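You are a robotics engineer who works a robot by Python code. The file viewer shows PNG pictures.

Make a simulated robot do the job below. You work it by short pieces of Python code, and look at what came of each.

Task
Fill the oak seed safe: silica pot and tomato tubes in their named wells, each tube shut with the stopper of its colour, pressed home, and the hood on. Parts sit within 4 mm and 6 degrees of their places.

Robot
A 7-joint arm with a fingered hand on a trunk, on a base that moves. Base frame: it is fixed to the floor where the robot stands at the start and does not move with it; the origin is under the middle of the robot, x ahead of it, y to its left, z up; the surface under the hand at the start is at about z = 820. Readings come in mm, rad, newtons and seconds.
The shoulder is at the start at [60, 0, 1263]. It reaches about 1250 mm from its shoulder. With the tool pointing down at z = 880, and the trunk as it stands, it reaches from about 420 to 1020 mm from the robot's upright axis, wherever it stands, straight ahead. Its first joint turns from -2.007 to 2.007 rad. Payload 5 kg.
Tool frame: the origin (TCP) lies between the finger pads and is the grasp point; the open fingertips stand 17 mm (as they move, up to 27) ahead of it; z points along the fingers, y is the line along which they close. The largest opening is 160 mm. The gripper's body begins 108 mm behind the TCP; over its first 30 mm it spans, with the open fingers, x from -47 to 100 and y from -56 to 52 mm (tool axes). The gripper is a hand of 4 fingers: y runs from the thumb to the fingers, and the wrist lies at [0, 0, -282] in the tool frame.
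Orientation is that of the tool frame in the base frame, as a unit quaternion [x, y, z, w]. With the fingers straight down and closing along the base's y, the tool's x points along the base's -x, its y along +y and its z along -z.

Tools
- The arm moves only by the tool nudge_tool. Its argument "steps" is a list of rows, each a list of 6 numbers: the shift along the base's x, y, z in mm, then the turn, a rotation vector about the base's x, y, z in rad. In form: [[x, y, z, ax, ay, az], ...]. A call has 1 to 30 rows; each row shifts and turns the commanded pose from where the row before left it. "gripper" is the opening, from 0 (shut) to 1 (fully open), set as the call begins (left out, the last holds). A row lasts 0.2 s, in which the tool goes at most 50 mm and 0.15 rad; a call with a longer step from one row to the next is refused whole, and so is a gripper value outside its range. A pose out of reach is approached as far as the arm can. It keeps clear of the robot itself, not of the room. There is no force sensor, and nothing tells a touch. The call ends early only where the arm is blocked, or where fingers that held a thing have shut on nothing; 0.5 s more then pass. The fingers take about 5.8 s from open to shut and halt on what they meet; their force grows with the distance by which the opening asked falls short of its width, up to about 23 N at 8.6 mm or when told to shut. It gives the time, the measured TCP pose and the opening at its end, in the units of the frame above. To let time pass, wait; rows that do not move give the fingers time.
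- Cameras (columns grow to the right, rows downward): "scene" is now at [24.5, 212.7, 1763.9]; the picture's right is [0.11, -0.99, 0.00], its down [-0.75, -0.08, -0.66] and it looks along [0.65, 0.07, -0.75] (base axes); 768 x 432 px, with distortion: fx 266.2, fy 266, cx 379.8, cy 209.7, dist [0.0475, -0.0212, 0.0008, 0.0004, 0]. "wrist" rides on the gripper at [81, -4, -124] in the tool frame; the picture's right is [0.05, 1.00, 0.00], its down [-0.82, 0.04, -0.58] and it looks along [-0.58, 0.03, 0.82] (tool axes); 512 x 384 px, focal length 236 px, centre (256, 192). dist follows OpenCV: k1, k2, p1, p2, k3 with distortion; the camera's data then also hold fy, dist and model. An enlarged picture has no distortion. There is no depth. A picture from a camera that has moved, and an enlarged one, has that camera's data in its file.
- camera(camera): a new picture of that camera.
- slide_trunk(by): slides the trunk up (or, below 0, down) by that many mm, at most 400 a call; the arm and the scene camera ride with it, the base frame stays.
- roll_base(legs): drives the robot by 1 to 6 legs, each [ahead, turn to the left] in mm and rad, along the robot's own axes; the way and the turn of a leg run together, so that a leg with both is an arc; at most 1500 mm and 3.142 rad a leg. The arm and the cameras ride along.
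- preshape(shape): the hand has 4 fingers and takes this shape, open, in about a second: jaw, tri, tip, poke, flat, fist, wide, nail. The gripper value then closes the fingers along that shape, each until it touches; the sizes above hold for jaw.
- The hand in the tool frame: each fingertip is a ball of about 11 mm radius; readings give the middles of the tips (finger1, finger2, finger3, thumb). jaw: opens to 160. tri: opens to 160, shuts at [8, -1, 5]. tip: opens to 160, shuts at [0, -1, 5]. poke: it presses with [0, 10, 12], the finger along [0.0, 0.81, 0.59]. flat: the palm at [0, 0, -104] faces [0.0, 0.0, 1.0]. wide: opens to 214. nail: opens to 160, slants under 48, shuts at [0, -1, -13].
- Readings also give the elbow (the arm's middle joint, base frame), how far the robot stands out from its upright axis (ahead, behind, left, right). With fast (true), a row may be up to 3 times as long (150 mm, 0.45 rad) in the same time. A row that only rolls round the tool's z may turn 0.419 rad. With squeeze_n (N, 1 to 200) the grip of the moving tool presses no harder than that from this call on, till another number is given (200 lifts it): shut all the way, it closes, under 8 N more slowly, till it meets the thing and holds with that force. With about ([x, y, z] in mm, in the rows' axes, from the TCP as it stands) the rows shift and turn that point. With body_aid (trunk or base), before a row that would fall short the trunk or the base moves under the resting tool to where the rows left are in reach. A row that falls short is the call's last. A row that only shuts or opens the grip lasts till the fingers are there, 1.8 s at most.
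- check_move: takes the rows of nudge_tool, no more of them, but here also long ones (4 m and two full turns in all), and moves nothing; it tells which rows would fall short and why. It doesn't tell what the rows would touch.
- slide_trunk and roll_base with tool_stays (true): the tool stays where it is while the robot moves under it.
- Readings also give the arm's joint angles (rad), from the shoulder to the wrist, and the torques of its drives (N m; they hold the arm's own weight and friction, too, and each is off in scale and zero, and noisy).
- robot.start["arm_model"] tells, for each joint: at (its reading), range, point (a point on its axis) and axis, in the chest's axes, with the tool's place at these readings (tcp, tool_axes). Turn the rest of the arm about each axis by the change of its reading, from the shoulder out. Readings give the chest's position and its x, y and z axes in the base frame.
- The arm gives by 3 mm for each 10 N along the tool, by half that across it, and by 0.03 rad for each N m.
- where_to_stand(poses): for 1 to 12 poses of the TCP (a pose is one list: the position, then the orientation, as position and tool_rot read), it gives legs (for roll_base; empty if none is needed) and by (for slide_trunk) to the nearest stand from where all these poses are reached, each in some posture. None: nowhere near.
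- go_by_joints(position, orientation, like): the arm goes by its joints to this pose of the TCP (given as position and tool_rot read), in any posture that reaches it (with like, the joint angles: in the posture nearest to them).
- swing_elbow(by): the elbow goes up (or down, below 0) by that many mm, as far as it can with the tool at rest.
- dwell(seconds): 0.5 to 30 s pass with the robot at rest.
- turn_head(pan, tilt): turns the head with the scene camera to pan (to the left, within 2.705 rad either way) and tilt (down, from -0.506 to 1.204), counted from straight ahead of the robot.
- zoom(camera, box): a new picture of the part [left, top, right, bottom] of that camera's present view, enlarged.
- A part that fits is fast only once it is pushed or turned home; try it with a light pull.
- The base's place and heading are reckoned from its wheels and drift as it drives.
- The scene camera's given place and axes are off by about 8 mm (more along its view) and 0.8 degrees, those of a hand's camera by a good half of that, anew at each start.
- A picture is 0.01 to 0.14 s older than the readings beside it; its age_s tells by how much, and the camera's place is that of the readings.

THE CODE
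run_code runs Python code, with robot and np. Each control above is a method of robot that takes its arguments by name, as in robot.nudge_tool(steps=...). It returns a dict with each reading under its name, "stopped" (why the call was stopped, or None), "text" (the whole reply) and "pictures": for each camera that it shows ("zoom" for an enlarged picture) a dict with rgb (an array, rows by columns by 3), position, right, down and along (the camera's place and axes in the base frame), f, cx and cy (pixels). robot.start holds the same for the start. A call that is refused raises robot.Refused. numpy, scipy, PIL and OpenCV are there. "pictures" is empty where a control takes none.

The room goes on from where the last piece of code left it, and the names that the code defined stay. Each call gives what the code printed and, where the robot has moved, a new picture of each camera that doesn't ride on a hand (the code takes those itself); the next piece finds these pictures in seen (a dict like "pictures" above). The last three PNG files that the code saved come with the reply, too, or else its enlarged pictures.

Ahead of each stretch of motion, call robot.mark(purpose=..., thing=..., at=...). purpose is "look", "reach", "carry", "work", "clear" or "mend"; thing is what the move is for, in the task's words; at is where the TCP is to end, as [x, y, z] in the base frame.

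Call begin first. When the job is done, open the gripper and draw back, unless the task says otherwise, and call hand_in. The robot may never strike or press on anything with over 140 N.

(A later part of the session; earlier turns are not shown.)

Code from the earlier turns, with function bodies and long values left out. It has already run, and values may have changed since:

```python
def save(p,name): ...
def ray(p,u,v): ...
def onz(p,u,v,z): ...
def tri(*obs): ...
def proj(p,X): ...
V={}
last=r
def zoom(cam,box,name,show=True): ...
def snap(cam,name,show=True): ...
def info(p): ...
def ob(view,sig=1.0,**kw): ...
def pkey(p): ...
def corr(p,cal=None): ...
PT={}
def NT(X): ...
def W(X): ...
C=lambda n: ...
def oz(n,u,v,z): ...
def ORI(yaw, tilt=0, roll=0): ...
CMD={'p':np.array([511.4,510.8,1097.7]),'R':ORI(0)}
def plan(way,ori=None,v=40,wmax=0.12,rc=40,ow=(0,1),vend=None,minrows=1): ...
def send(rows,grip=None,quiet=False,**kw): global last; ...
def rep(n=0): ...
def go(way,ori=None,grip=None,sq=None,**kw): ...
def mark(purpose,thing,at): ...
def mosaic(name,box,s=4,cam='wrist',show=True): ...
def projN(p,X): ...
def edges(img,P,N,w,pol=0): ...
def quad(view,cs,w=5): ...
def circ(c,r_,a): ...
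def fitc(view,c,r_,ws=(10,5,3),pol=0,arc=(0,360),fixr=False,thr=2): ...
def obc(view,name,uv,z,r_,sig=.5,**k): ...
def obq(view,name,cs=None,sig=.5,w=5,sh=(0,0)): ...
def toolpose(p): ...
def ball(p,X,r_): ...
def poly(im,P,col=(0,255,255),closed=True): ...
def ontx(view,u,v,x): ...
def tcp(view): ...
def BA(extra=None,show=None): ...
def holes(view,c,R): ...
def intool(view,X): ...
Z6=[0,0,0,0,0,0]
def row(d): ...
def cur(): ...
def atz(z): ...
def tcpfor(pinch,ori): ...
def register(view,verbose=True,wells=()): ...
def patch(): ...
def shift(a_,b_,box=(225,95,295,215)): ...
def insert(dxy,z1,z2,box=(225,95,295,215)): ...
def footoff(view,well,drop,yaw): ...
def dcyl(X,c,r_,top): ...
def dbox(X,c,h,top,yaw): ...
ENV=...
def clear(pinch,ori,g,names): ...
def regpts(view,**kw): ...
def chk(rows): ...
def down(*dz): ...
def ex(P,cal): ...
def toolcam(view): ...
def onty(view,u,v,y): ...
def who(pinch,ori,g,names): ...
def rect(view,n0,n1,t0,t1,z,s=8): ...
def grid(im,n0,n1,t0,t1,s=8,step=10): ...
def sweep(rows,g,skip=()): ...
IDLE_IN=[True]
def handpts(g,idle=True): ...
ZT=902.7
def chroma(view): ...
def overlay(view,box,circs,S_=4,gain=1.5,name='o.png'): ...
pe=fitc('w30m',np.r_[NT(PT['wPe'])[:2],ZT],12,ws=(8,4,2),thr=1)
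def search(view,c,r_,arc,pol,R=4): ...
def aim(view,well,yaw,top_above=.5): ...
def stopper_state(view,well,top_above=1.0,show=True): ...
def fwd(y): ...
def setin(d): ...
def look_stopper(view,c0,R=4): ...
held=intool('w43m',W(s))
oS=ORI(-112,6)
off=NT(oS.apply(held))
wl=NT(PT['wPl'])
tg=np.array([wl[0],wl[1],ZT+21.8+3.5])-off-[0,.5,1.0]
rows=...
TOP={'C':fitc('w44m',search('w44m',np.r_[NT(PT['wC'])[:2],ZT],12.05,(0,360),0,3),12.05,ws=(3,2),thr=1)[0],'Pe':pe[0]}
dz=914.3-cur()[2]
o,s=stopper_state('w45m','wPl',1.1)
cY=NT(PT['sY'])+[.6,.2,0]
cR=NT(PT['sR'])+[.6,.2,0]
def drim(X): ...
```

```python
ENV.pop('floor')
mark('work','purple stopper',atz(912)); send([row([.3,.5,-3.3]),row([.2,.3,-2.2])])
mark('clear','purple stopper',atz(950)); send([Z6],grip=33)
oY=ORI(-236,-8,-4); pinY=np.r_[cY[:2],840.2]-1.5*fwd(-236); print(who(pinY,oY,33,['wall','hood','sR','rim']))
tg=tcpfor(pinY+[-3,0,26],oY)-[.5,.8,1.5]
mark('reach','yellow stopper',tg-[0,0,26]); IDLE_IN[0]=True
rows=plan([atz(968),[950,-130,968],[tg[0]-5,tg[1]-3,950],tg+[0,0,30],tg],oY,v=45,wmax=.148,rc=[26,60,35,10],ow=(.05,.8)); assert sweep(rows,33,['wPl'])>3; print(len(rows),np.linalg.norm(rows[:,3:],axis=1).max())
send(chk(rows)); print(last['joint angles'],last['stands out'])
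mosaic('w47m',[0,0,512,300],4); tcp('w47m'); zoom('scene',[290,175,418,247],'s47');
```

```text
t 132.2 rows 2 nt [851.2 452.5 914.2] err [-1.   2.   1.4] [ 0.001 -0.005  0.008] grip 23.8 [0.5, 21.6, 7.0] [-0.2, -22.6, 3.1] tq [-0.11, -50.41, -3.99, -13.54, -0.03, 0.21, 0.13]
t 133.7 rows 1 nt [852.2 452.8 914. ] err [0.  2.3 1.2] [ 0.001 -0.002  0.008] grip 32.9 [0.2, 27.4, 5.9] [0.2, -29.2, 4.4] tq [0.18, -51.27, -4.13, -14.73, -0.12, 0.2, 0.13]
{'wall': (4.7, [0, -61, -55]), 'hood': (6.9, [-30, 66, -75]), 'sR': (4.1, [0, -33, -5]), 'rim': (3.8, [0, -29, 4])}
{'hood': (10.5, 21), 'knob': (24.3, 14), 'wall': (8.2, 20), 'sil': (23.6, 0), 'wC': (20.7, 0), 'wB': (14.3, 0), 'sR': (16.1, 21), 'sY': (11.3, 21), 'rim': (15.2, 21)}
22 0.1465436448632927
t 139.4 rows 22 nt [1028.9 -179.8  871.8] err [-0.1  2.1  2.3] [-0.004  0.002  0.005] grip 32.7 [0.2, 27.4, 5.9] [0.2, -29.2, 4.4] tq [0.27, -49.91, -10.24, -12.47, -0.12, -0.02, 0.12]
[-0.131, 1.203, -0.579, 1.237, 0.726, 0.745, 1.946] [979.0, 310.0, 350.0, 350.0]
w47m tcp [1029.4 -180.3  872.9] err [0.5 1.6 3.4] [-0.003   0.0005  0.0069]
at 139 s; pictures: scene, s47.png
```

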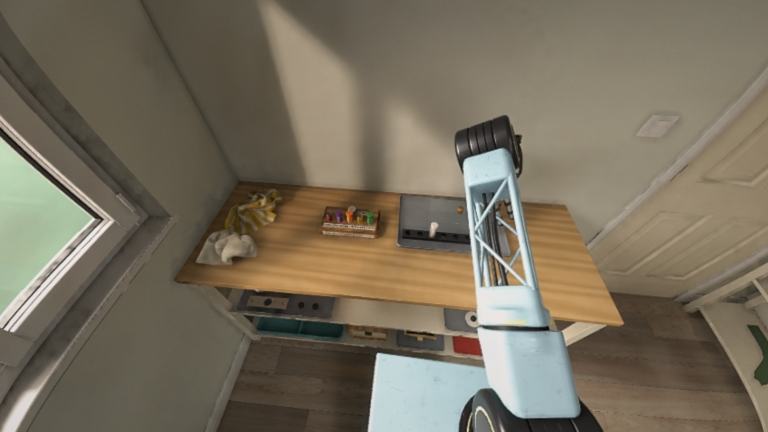

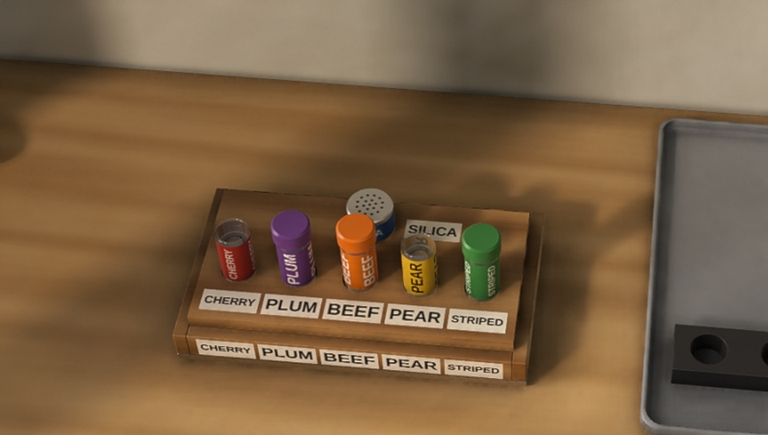

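View /workdir/runs/start0/w47m.png

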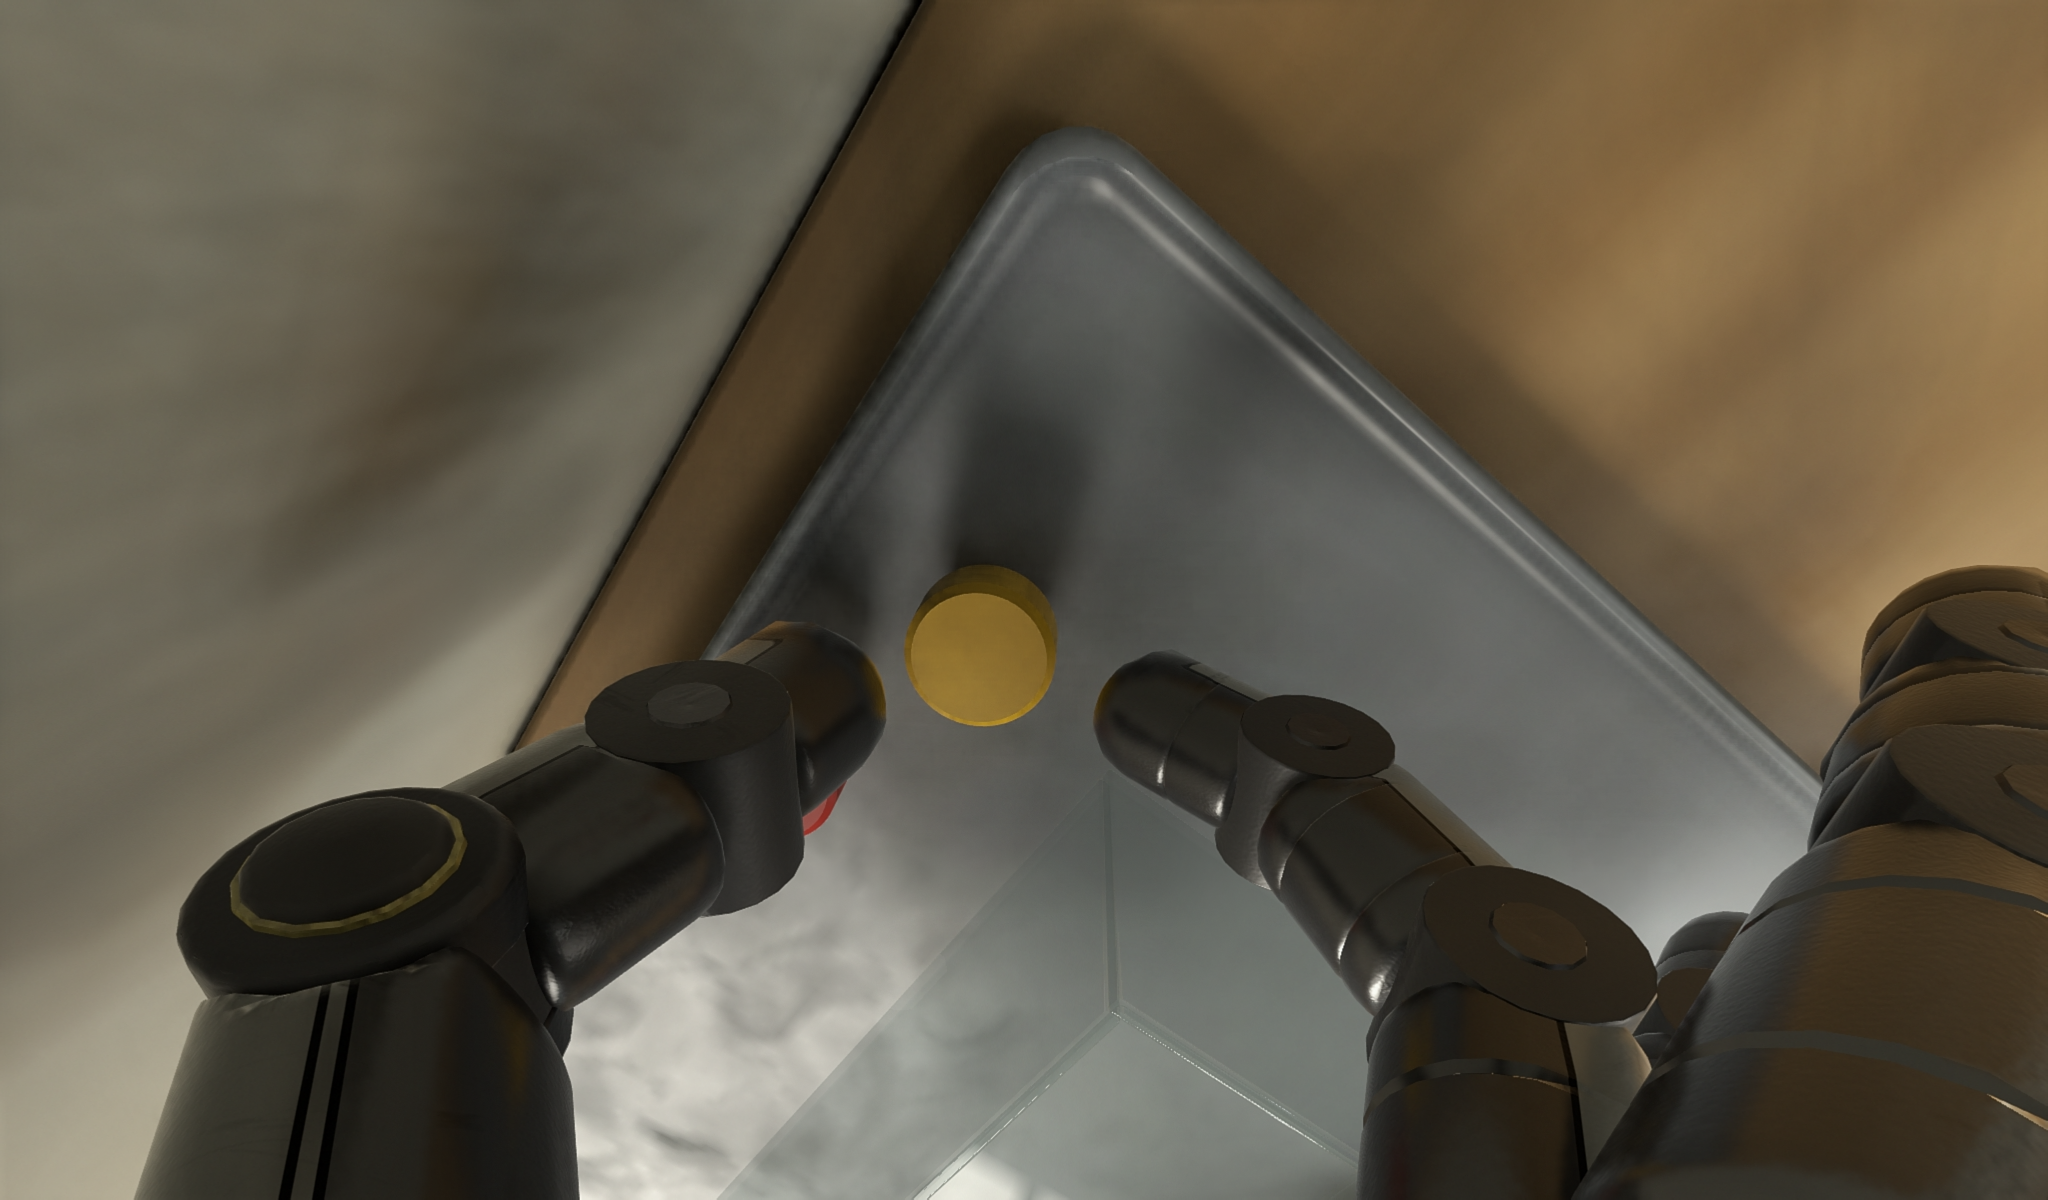

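```python
print('cam',NT(C('w47m')['position']).round(1),'edge',oz('w47m',922,0,821),oz('w47m',516,748,821),'dark',oz('w47m',911,0,821))
print('hood',oz('w47m',1104,769,824.6),oz('w47m',1113,1001,900.7),NT(PT['hBRb']))
c=fitc('w47m',search('w47m',cY,12.1,(0,360),0),12.1,ws=(3,2),thr=1); print(c,cY); o=NT(toolpose(V['w47m'])[0]); print('off',o-cur())
print('red edge',oz('w47m',822,822,846),oz('w47m',839,792,845),cR)
print('rim',oz('w47m',1010,165,835),oz('w47m',710,645,835),oz('w47m',1150,157,835),oz('w47m',1810,768,835))
```

```text
cam [1056.6 -236.1 1004.8] edge [1102.4 -251.1  821. ] [1098.9  -86.6  821. ] dark [1103.8 -250.   821. ]
hood [ 995.5 -167.8  824.6] [ 996.8 -169.5  900.7] [ 994.55386112 -168.97618449  824.63276727]
(array([1034.33083722, -178.65540534,  846.54167809]), np.float64(12.154054486825574), array([978.1940041 , 659.19177622]), 1.0) [1033.49357627 -179.42601499  846.54167809]
off [0.47102474 1.5902245  3.39968692]
red edge [1038.  -131.5  846. ] [1038.9 -138.8  845. ] [1050.82385326 -133.59428932  846.55442399]
rim [1076.6 -241.7  835. ] [1074.9 -143.9  835. ] [1060.4 -255.4  835. ] [ 895.7 -257.7  835. ]
at 139 s; pictures: none, as the robot has not moved
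```

```python
ENV['wall']=lambda X:1096.3-.02*X[:,1]-X[:,0]
cY=c[0].copy(); tg=tcpfor(np.r_[cY[:2],840.1]-1.0*fwd(-236),oY)+NT(oY.apply([0,-.6,0]))-[.45,1.5,2.7]
mark('reach','yellow stopper',tg); go([tg+[0,0,16],tg],v=10,rc=4)
s,pin=look_stopper('w48m',cY)
```

```text
t 140.7 rows 5 nt [1032.6 -180.6  844.2] err [-0.4  0.5  1.9] [-0.004  0.002  0.005] grip 33.2 [0.2, 27.4, 5.9] [0.2, -29.2, 4.4] tq [-0.15, -48.88, -9.35, -11.06, 0.06, -0.07, 0.05]
w48m tcp [1032.3 -180.2  844.4] err [-0.7  0.9  2.1] [-0.0024  0.0008  0.0063]
top [1032.76 -179.32  846.54] 12.33 [745.5 578.5] 1.0 pinch [1033.81 -180.02  839.49] cap mid in tool [-1.01 -0.61  3.76]
at 141 s; pictures: scene, w48m.png
```

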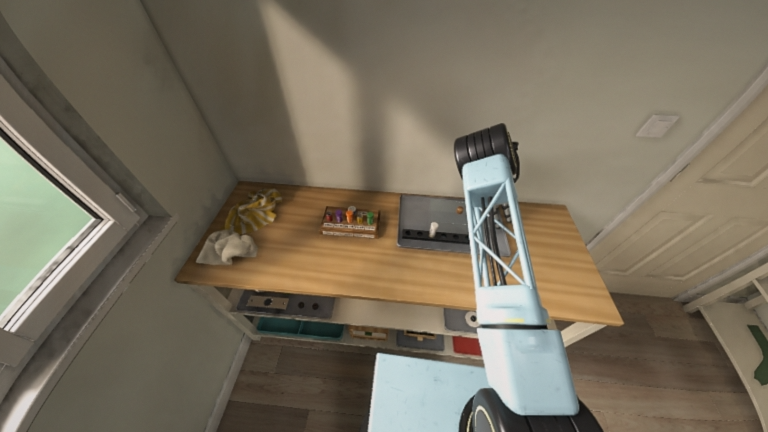

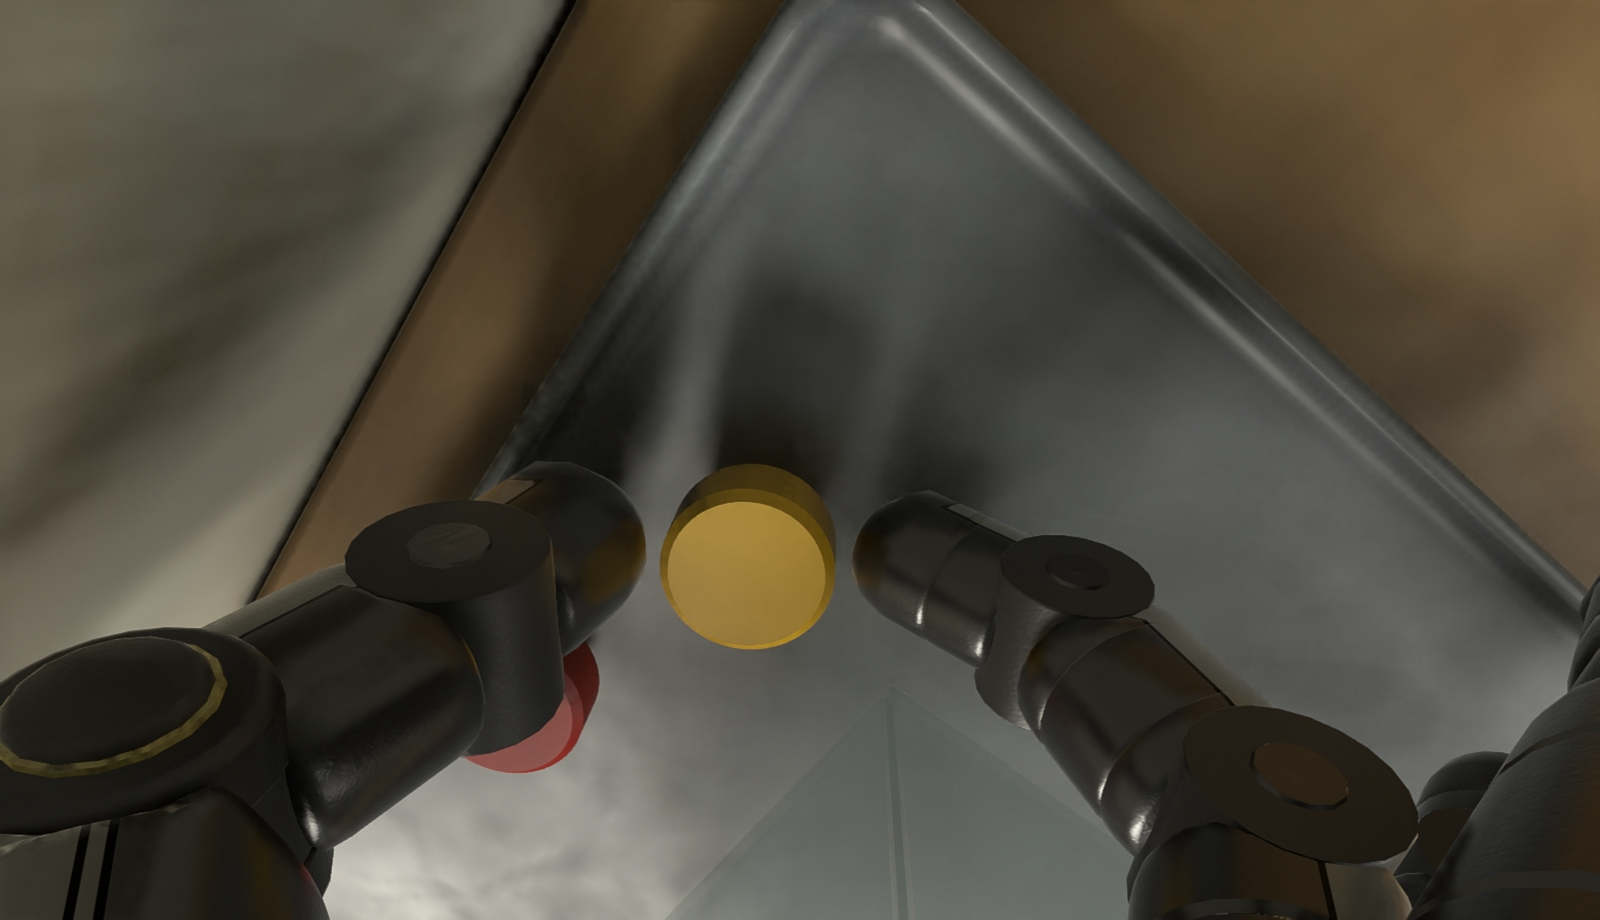

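```python
cr=fitc('w48m',search('w48m',cR,12.1,(100,210),0,3),12.1,arc=(100,210),ws=(3,2),fixr=True); print('red',cr)
held=intool('w48m',W(s)); oS=ORI(-108,-8,-4); off=NT(oS.apply(held)); print(off)
tg=np.r_[TOP['Pe'][:2],ZT+21.8+4]-off-[.8,.8,1.8]
mark('carry','yellow stopper',tg-[0,0,12])
p0=CMD['p'].copy(); CMD['p']=p0+[0,0,.8]
main=plan([atz(cur()[2]+25),cur()+[-6,-3,120],[950,-130,968],[tg[0],tg[1],968],tg+[0,0,8]],oS,v=46,wmax=.149,rc=[8,35,60,26],ow=(.24,.95)); CMD['p']=p0
rows=np.r_[down(-.2,-.2,-.2,-.2),main,down(5,3)]; IDLE_IN[0]=False; sweep(rows[:6],30,['sY']); IDLE_IN[0]=True; sweep(rows,26,['sY']); print(len(rows),np.linalg.norm(rows[:,3:],axis=1).max(),rows[4:7,:3].round(1))
print(robot.check_move(steps=rows[:30].tolist())['text'])
```

```text
red (array([1048.63163239, -133.97484781,  846.55442399]), 12.1, array([507.75212287, 713.65161971]), 1.0)
[-0.97229576 -0.17717512  2.18131839]
{'hood': (5.7, 0), 'wall': (7.0, 4), 'sR': (3.7, 0), 'rim': (3.4, 0)}
{'hood': (5.7, 4), 'knob': (23.5, 14), 'wall': (7.7, 4), 'wB': (16.0, 29), 'wPe': (7.2, 29), 'wSt': (17.7, 29), 'sR': (4.3, 0), 'rim': (-9.5, 0)}
30 0.14403034493744157 [[ 0.   0.  10.2]
 [-0.5 -0.3 23. ]
 [-2.  -1.3 33.2]]
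every row is in reach
fingertips at the last pose, as now bent (base frame): [[933.0, 469.0, 936.0], [830.0, 461.0, 918.0], [921.0, 411.0, 927.0], [776.0, 472.0, 924.0]]
at 141 s; pictures: scene
```

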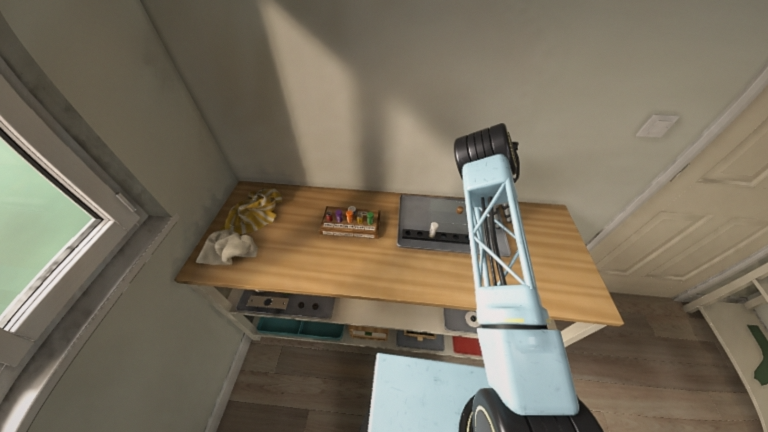

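```python
rows[3,2]+=3.0; rows[4,2]-=1.0; rows[5,2]-=2.0
send(rows,grip=19,squeeze_n=12); ENV.pop('sY'); print(last['joint angles'])
mosaic('w49m',[90,0,450,300],4); register('w49m'); tb,st,pl=aim('w49m','wPe',-108,off[2]); zoom('scene',[290,175,418,247],'s49');
```

```text
t 147.9 rows 30 nt [856.1 364.  925.8] err [0.7 1.  1.3] [ 0.003 -0.001 -0.001] grip 24.5 [0.1, 21.7, 5.4] [-0.3, -22.8, 3.0] tq [1.03, -47.12, -1.01, -13.23, 0.29, 0.06, 0.22]
[-0.436, 0.93, 0.019, 1.51, 0.222, 0.668, 0.592]
w49m reg 138 med 0.03 ('tcp', array([856.42, 363.87, 926.9 ]), 'off', array([1.09, 0.8 , 2.38]))
tube [854.98 363.2  898.5 ] 1.0 well [854.9 363.3 860.8] top [856.02 363.   929.07] 12.3 1.0 plug [855.95 364.7  907.27] 1.0 pinch [854.87 365.1  922.05]
at 148 s; pictures: scene, w49m.png, o.png, s49.png
```

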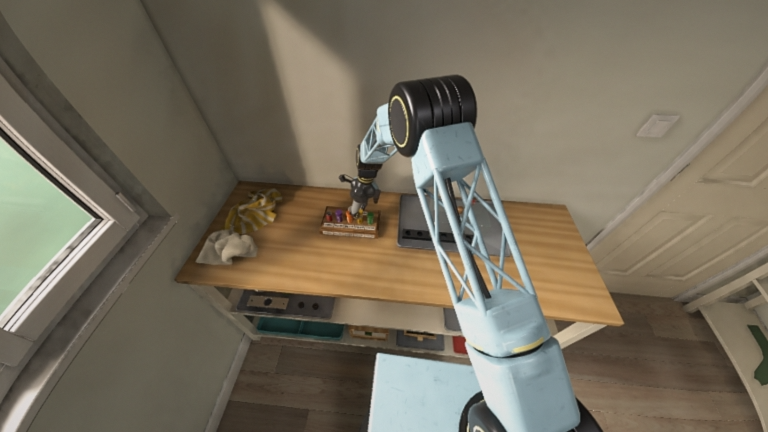

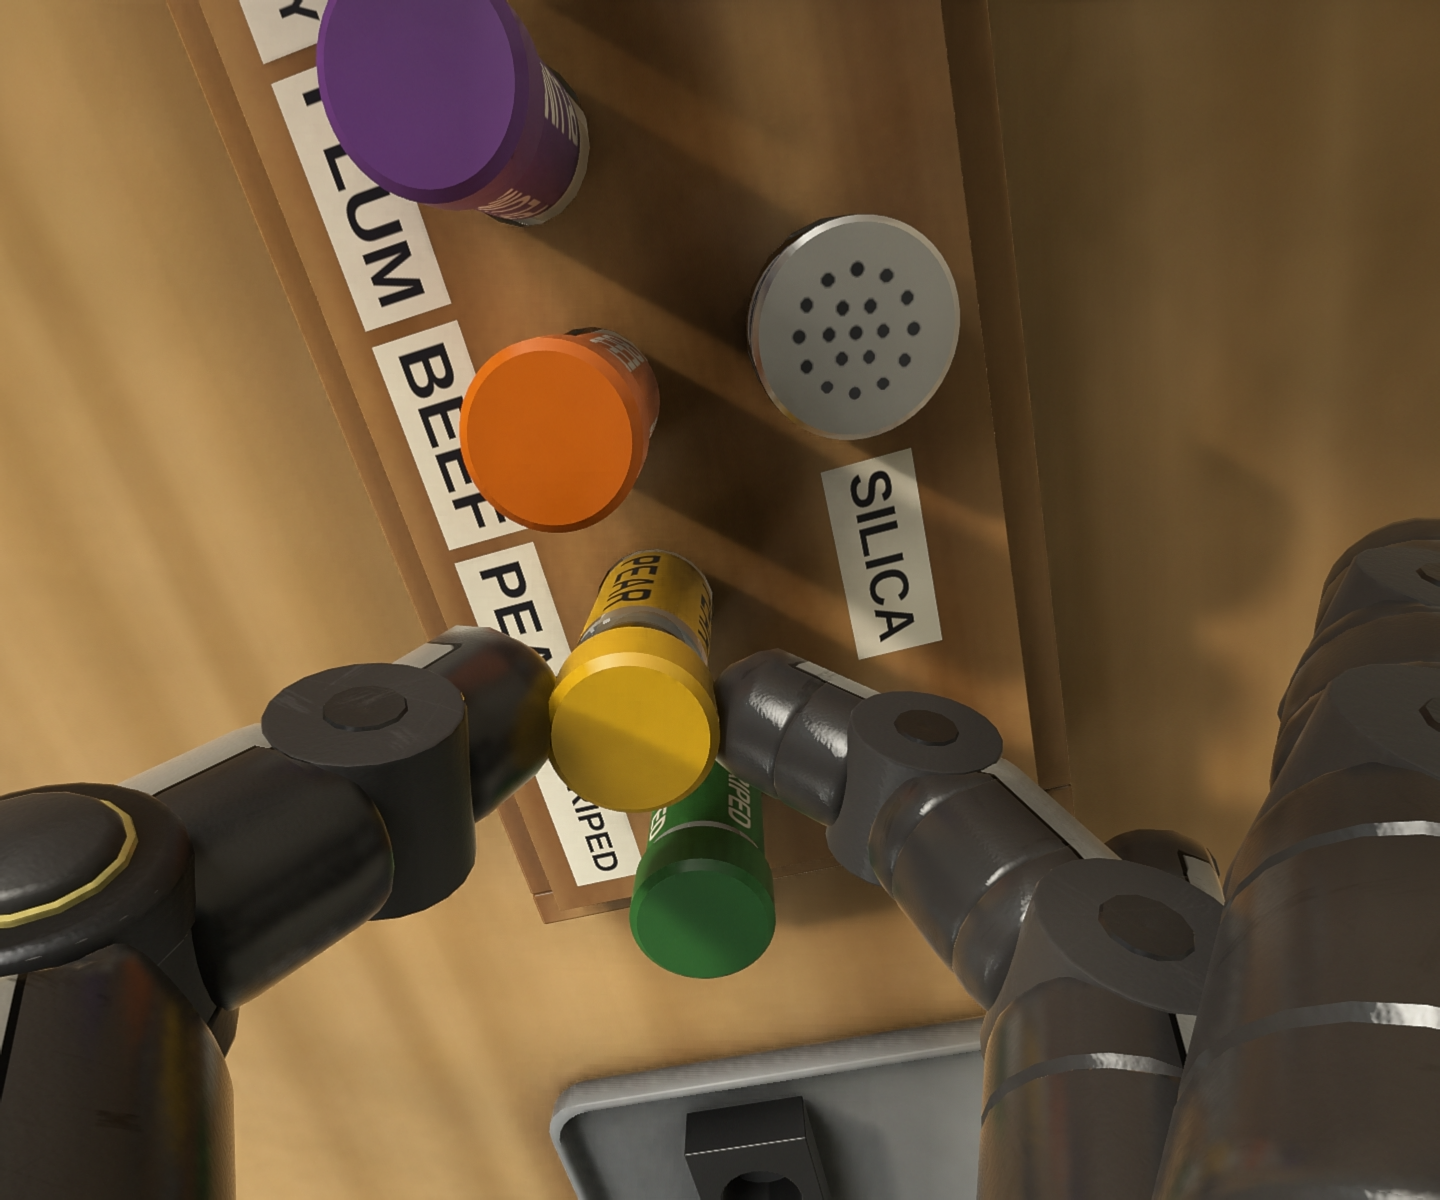

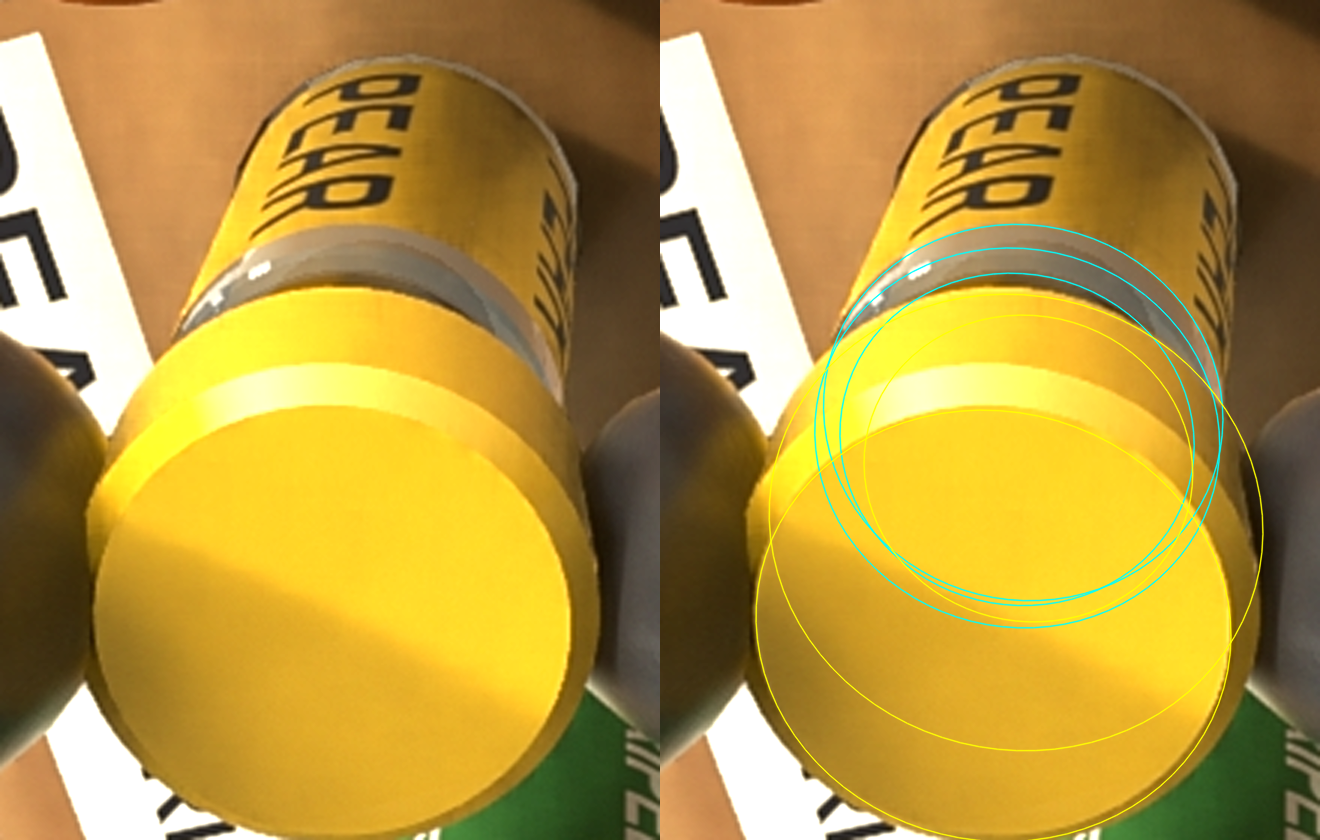

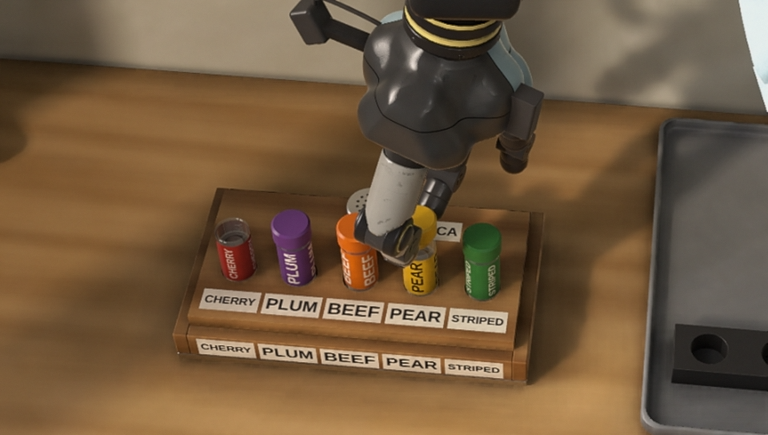

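```python
lo=fitc('w49m',st-[0,0,13.2],13.7,arc=(25,130),ws=(5,3),fixr=True); print(lo,st)
lo0=fitc('w48m',s-[0,0,13.2],13.7,arc=(-105,0),ws=(5,3),fixr=True,thr=1); print('ref',lo0[0]-s,lo0[3])
print('beef top',fitc('w49m',search('w49m',np.r_[NT(PT['wB'])[:2],915.9],12.1,(0,360),0,3),12.1,ws=(3,2),thr=1))
```

```text
(array([855.66264948, 363.37560169, 915.86872708]), 13.7, array([635.17076987, 706.0417726 ]), 1.0) [856.01585291 362.99877353 929.06872708]
ref [  0.07091286  -0.17473488 -13.2       ] 1.0
beef top (array([854.46291871, 406.61055542, 915.9       ]), np.float64(12.106907190397873), array([548.82943697, 441.04808384]), 1.0)
at 148 s; pictures: none, as the robot has not moved
```

```python
dz=912.6-cur()[2]; rv=W([-.038,-.029,0])
send([list(W([-1.1,0,-1.2]))+list(rv)]+[row([0,0,(dz+1.2)/3])]*3); o,s_=stopper_state('w50m','wPe',2.8)
```

```text
t 149.2 rows 4 nt [855.3 364.  913.3] err [1.  1.  0.7] [0.    0.002 0.004] grip 24.7 [0.1, 21.7, 5.4] [-0.3, -22.8, 3.0] tq [0.28, -45.61, -0.93, -12.36, 0.32, 0.19, 0.25]
w50m reg 135 med 0.03 ('tcp', array([855.31, 363.77, 915.07]), 'off', array([1.08, 0.7 , 2.47]))
top [854.98 363.36 917.87] 12.1 [630.2 741.2] 1.0
at 149 s; pictures: scene, o.png
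```

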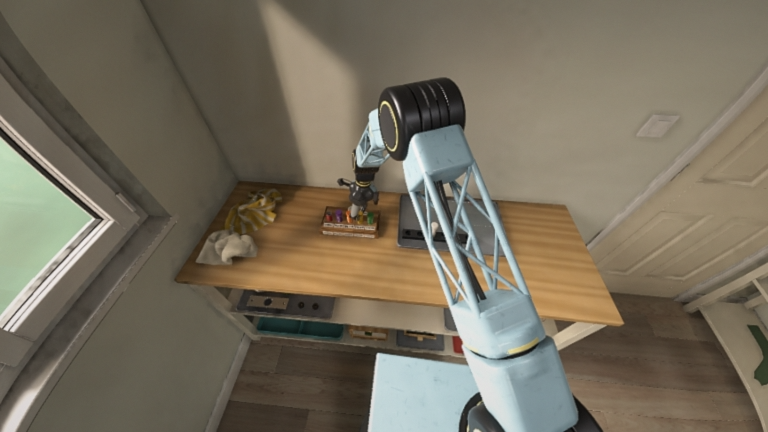

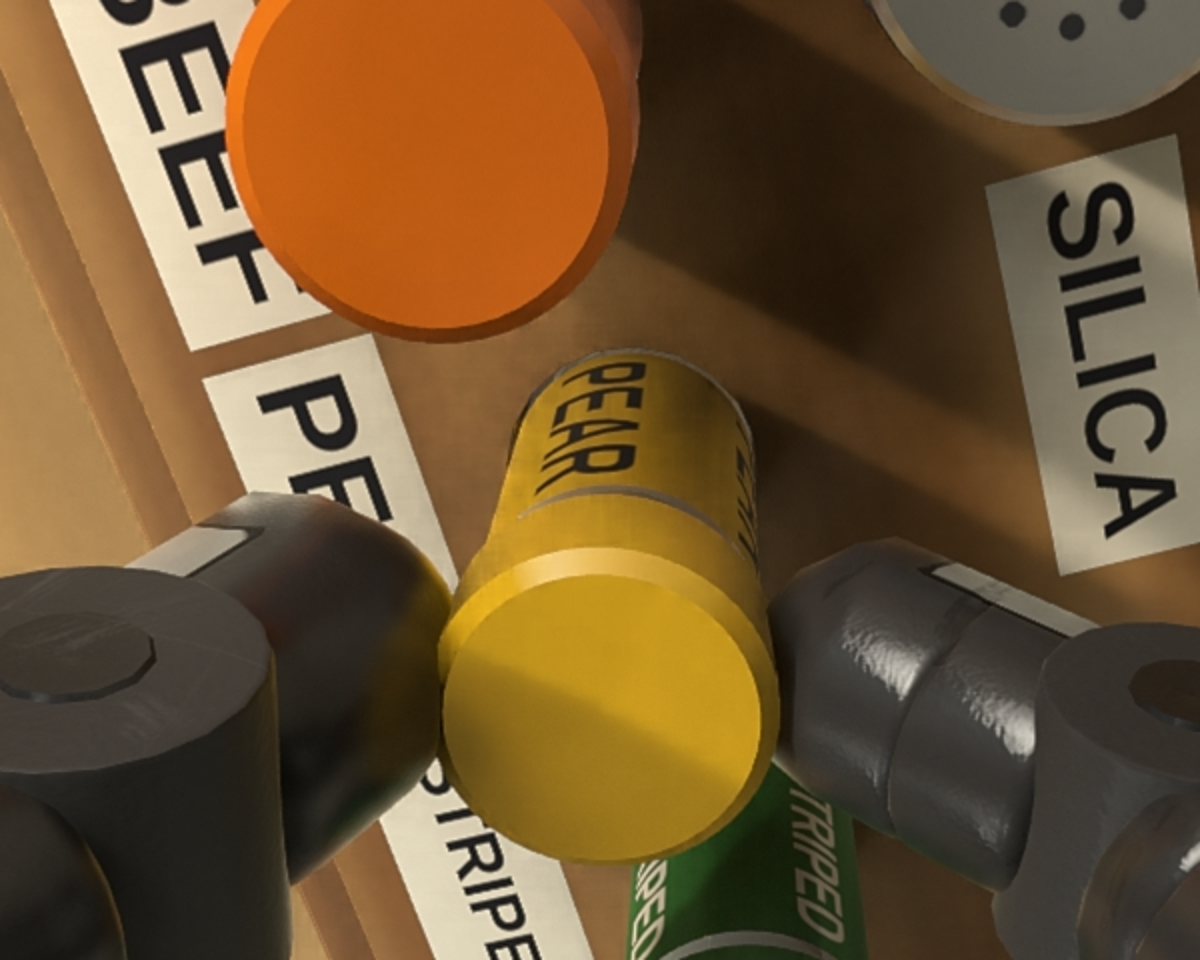

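```python
mark('work','yellow stopper',atz(901.6))
send(down(0,3,3,3,2,0,-5,-5,-4,-1.5),grip=0,squeeze_n=20)
stopper_state('w51m','wPe',2.8)
ENV['wPe']=lambda X:dcyl(X,NT(PT['wPe']),14.5,916.5)
ENV['hood']=lambda X:dbox(X,[928.3,-51.5],[65,119.3],900.7,.021)
cR=np.array([1049.9,-133.5,846.5]); IDLE_IN[0]=False
for rl in(2,4,6,8):
    out=[]
    for y in range(166,196,1):
        for tl in range(-32,-18,1): out.append((min(clear(np.r_[cR[:2],840.1],ORI(y,tl,rl),33,['wall','hood','rim']).values()),y,tl))
    b=max(out); print('roll',rl,b,who(np.r_[cR[:2],840.1],ORI(b[1],b[2],rl),33,['wall','hood','rim']))
```

```text
t 151.5 rows 10 nt [855.4 365.  918.1] err [1.2 1.9 1. ] [-0.    -0.001  0.004] grip 23.4 [-0.5, 21.2, 5.8] [-0.5, -23.2, 4.0] tq [0.68, -45.99, -1.85, -12.56, 0.16, 0.09, 0.17]
w51m reg 135 med 0.06 ('tcp', array([855.61, 364.56, 919.46]), 'off', array([1.39, 1.48, 2.36]))
top [855.37 364.1  922.26] 12.13 [630.9 741.4] 0.9222222222222223
roll 2 (3.5, 187, -24) {'wall': (5.4, [84, -4, -128]), 'hood': (3.5, [0, -51, -73]), 'rim': (3.7, [-30, 124, -14])}
roll 4 (6.4, 180, -25) {'wall': (6.9, [84, -4, -128]), 'hood': (7.2, [0, -51, -73]), 'rim': (6.4, [-30, 124, -14])}
roll 6 (6.5, 179, -25) {'wall': (6.5, [84, -4, -128]), 'hood': (6.8, [-30, 57, -84]), 'rim': (8.1, [0, -29, 4])}
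roll 8 (6.3, 179, -25) {'wall': (6.3, [84, -4, -128]), 'hood': (6.4, [-30, 57, -84]), 'rim': (8.0, [0, -29, 4])}
at 152 s; pictures: scene, o.png
```

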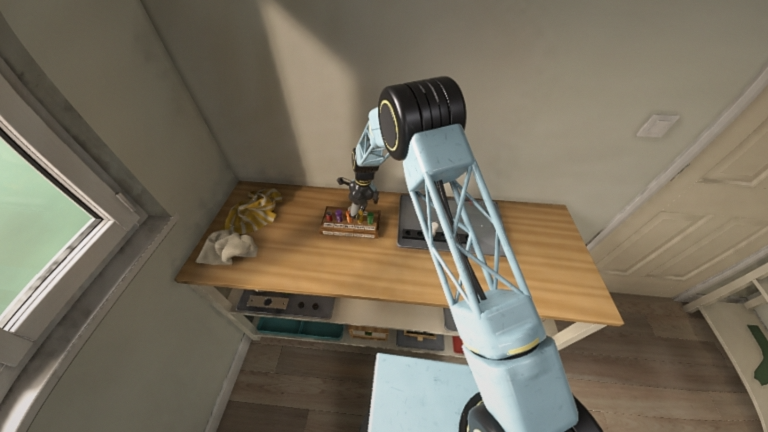

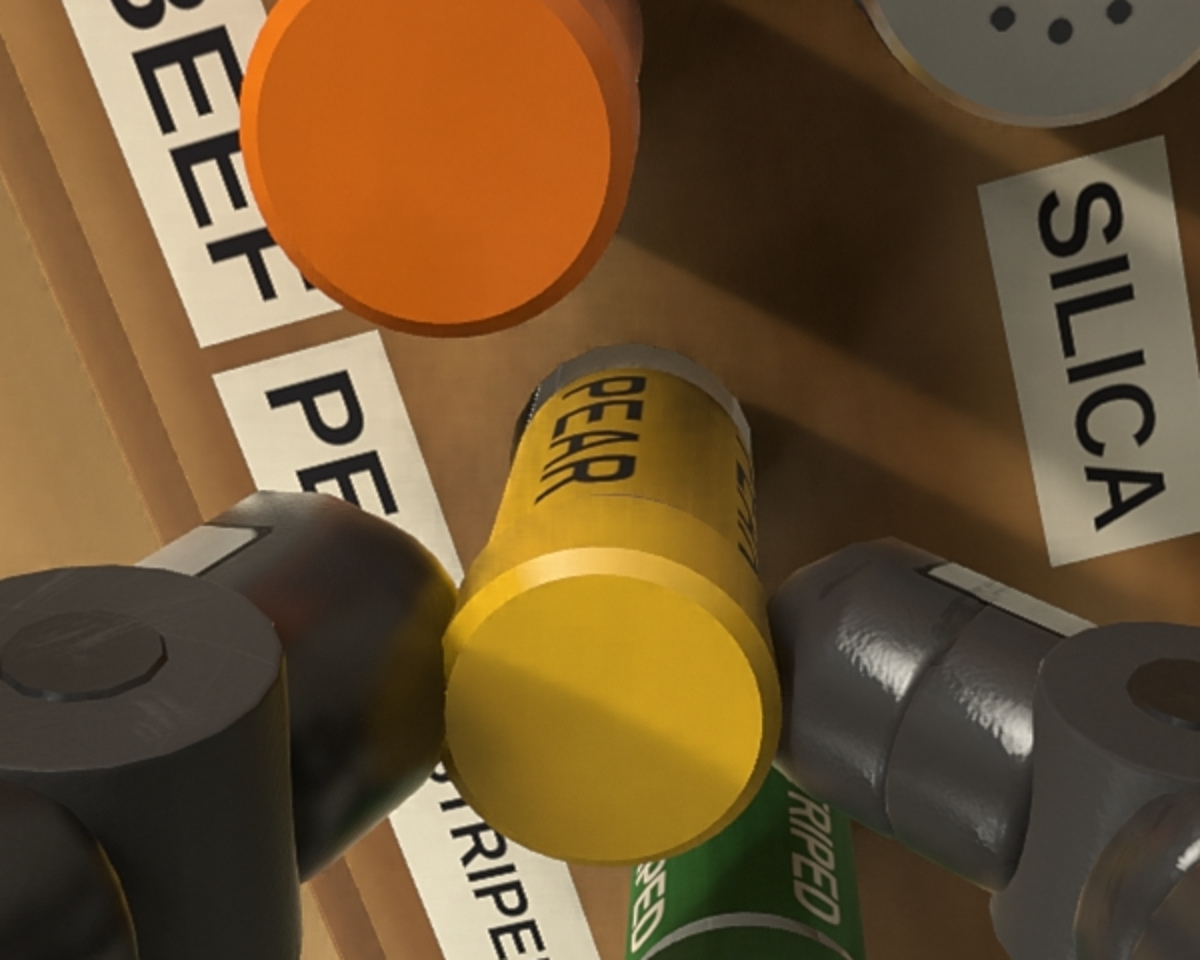

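```python
IDLE_IN[0]=True
for y in(-125,-115,-105,-95): print(y,clear(np.r_[TOP['C'][:2],907],ORI(y,-25,7),34,['wPl','wB','sil']))
oR=ORI(-181,-25,7); pinR=np.r_[cR[:2],840.1]; print(who(pinR,oR,34,['wall','hood','rim','knob']))
mark('work','yellow stopper',atz(910.5)); send([row([-.3,-.4,-3.8]),row([-.2,-.3,-2.8])])
mark('clear','yellow stopper',atz(950)); send([Z6],grip=35)
tg=tcpfor(pinR+[-4,0,27],oR)-[0,1,2]
mark('reach','red stopper',tg-[-4,0,27])
rows=plan([atz(965),[1000,-90,968],[tg[0]-6,tg[1],945],tg+[0,0,26],tg],oR,v=45,wmax=.14,rc=[26,60,30,10],ow=(.08,.76)); assert sweep(rows,35,['wPe'])>6; print(len(rows),np.linalg.norm(rows[:,3:],axis=1).max())
send(chk(rows)); print(last['joint angles'],last['stands out'])
mosaic('w52m',[0,0,512,384],4); tcp('w52m'); zoom('scene',[290,175,418,247],'s52');
```

```text
-125 {'wPl': 8.4, 'wB': 19.1, 'sil': 10.2}
-115 {'wPl': 14.5, 'wB': 30.1, 'sil': 16.5}
-105 {'wPl': 20.2, 'wB': 40.6, 'sil': 29.7}
-95 {'wPl': 25.3, 'wB': 50.6, 'sil': 42.3}
{'wall': (6.4, [84, -4, -128]), 'hood': (6.6, [-30, 57, -84]), 'rim': (5.7, [-30, 110, -4]), 'knob': (21.2, [-25, -28, -128])}
t 152.3 rows 2 nt [853.6 363.4 913.5] err [-0.2  1.1  3. ] [ 0.001 -0.     0.006] grip 23.4 [-0.5, 21.2, 5.8] [-0.5, -23.2, 4.0] tq [0.24, -44.02, -1.8, -11.79, 0.11, 0.0, 0.22]
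t 153.9 rows 1 nt [853.1 364.9 910.9] err [-0.6  2.5  0.4] [-0.001  0.     0.006] grip 35.4 [-0.1, 27.7, 5.6] [-0.1, -30.1, 3.7] tq [0.16, -47.18, -2.22, -13.42, 0.18, -0.07, 0.15]
{'hood': (13.1, 16), 'wall': (10.4, 16), 'wB': (18.4, 0), 'wSt': (17.2, 0), 'sR': (9.1, 16), 'rim': (23.6, 16)}
17 0.12885803349193178
t 157.8 rows 17 nt [1042.2 -133.4  871.8] err [-1.6  2.   2. ] [-0.003 -0.004  0.006] grip 36.6 [-0.1, 27.7, 5.6] [-0.1, -30.1, 3.7] tq [0.89, -48.98, -4.05, -12.61, 0.15, -0.76, 0.04]
[-0.021, 1.054, -0.218, 1.501, 0.557, 0.171, 0.983] [959.0, 310.0, 350.0, 350.0]
w52m tcp [1042.5 -135.6  872.4] err [-1.3 -0.2  2.6] [-0.002  -0.0037  0.0042]
at 158 s; pictures: scene, s52.png
```

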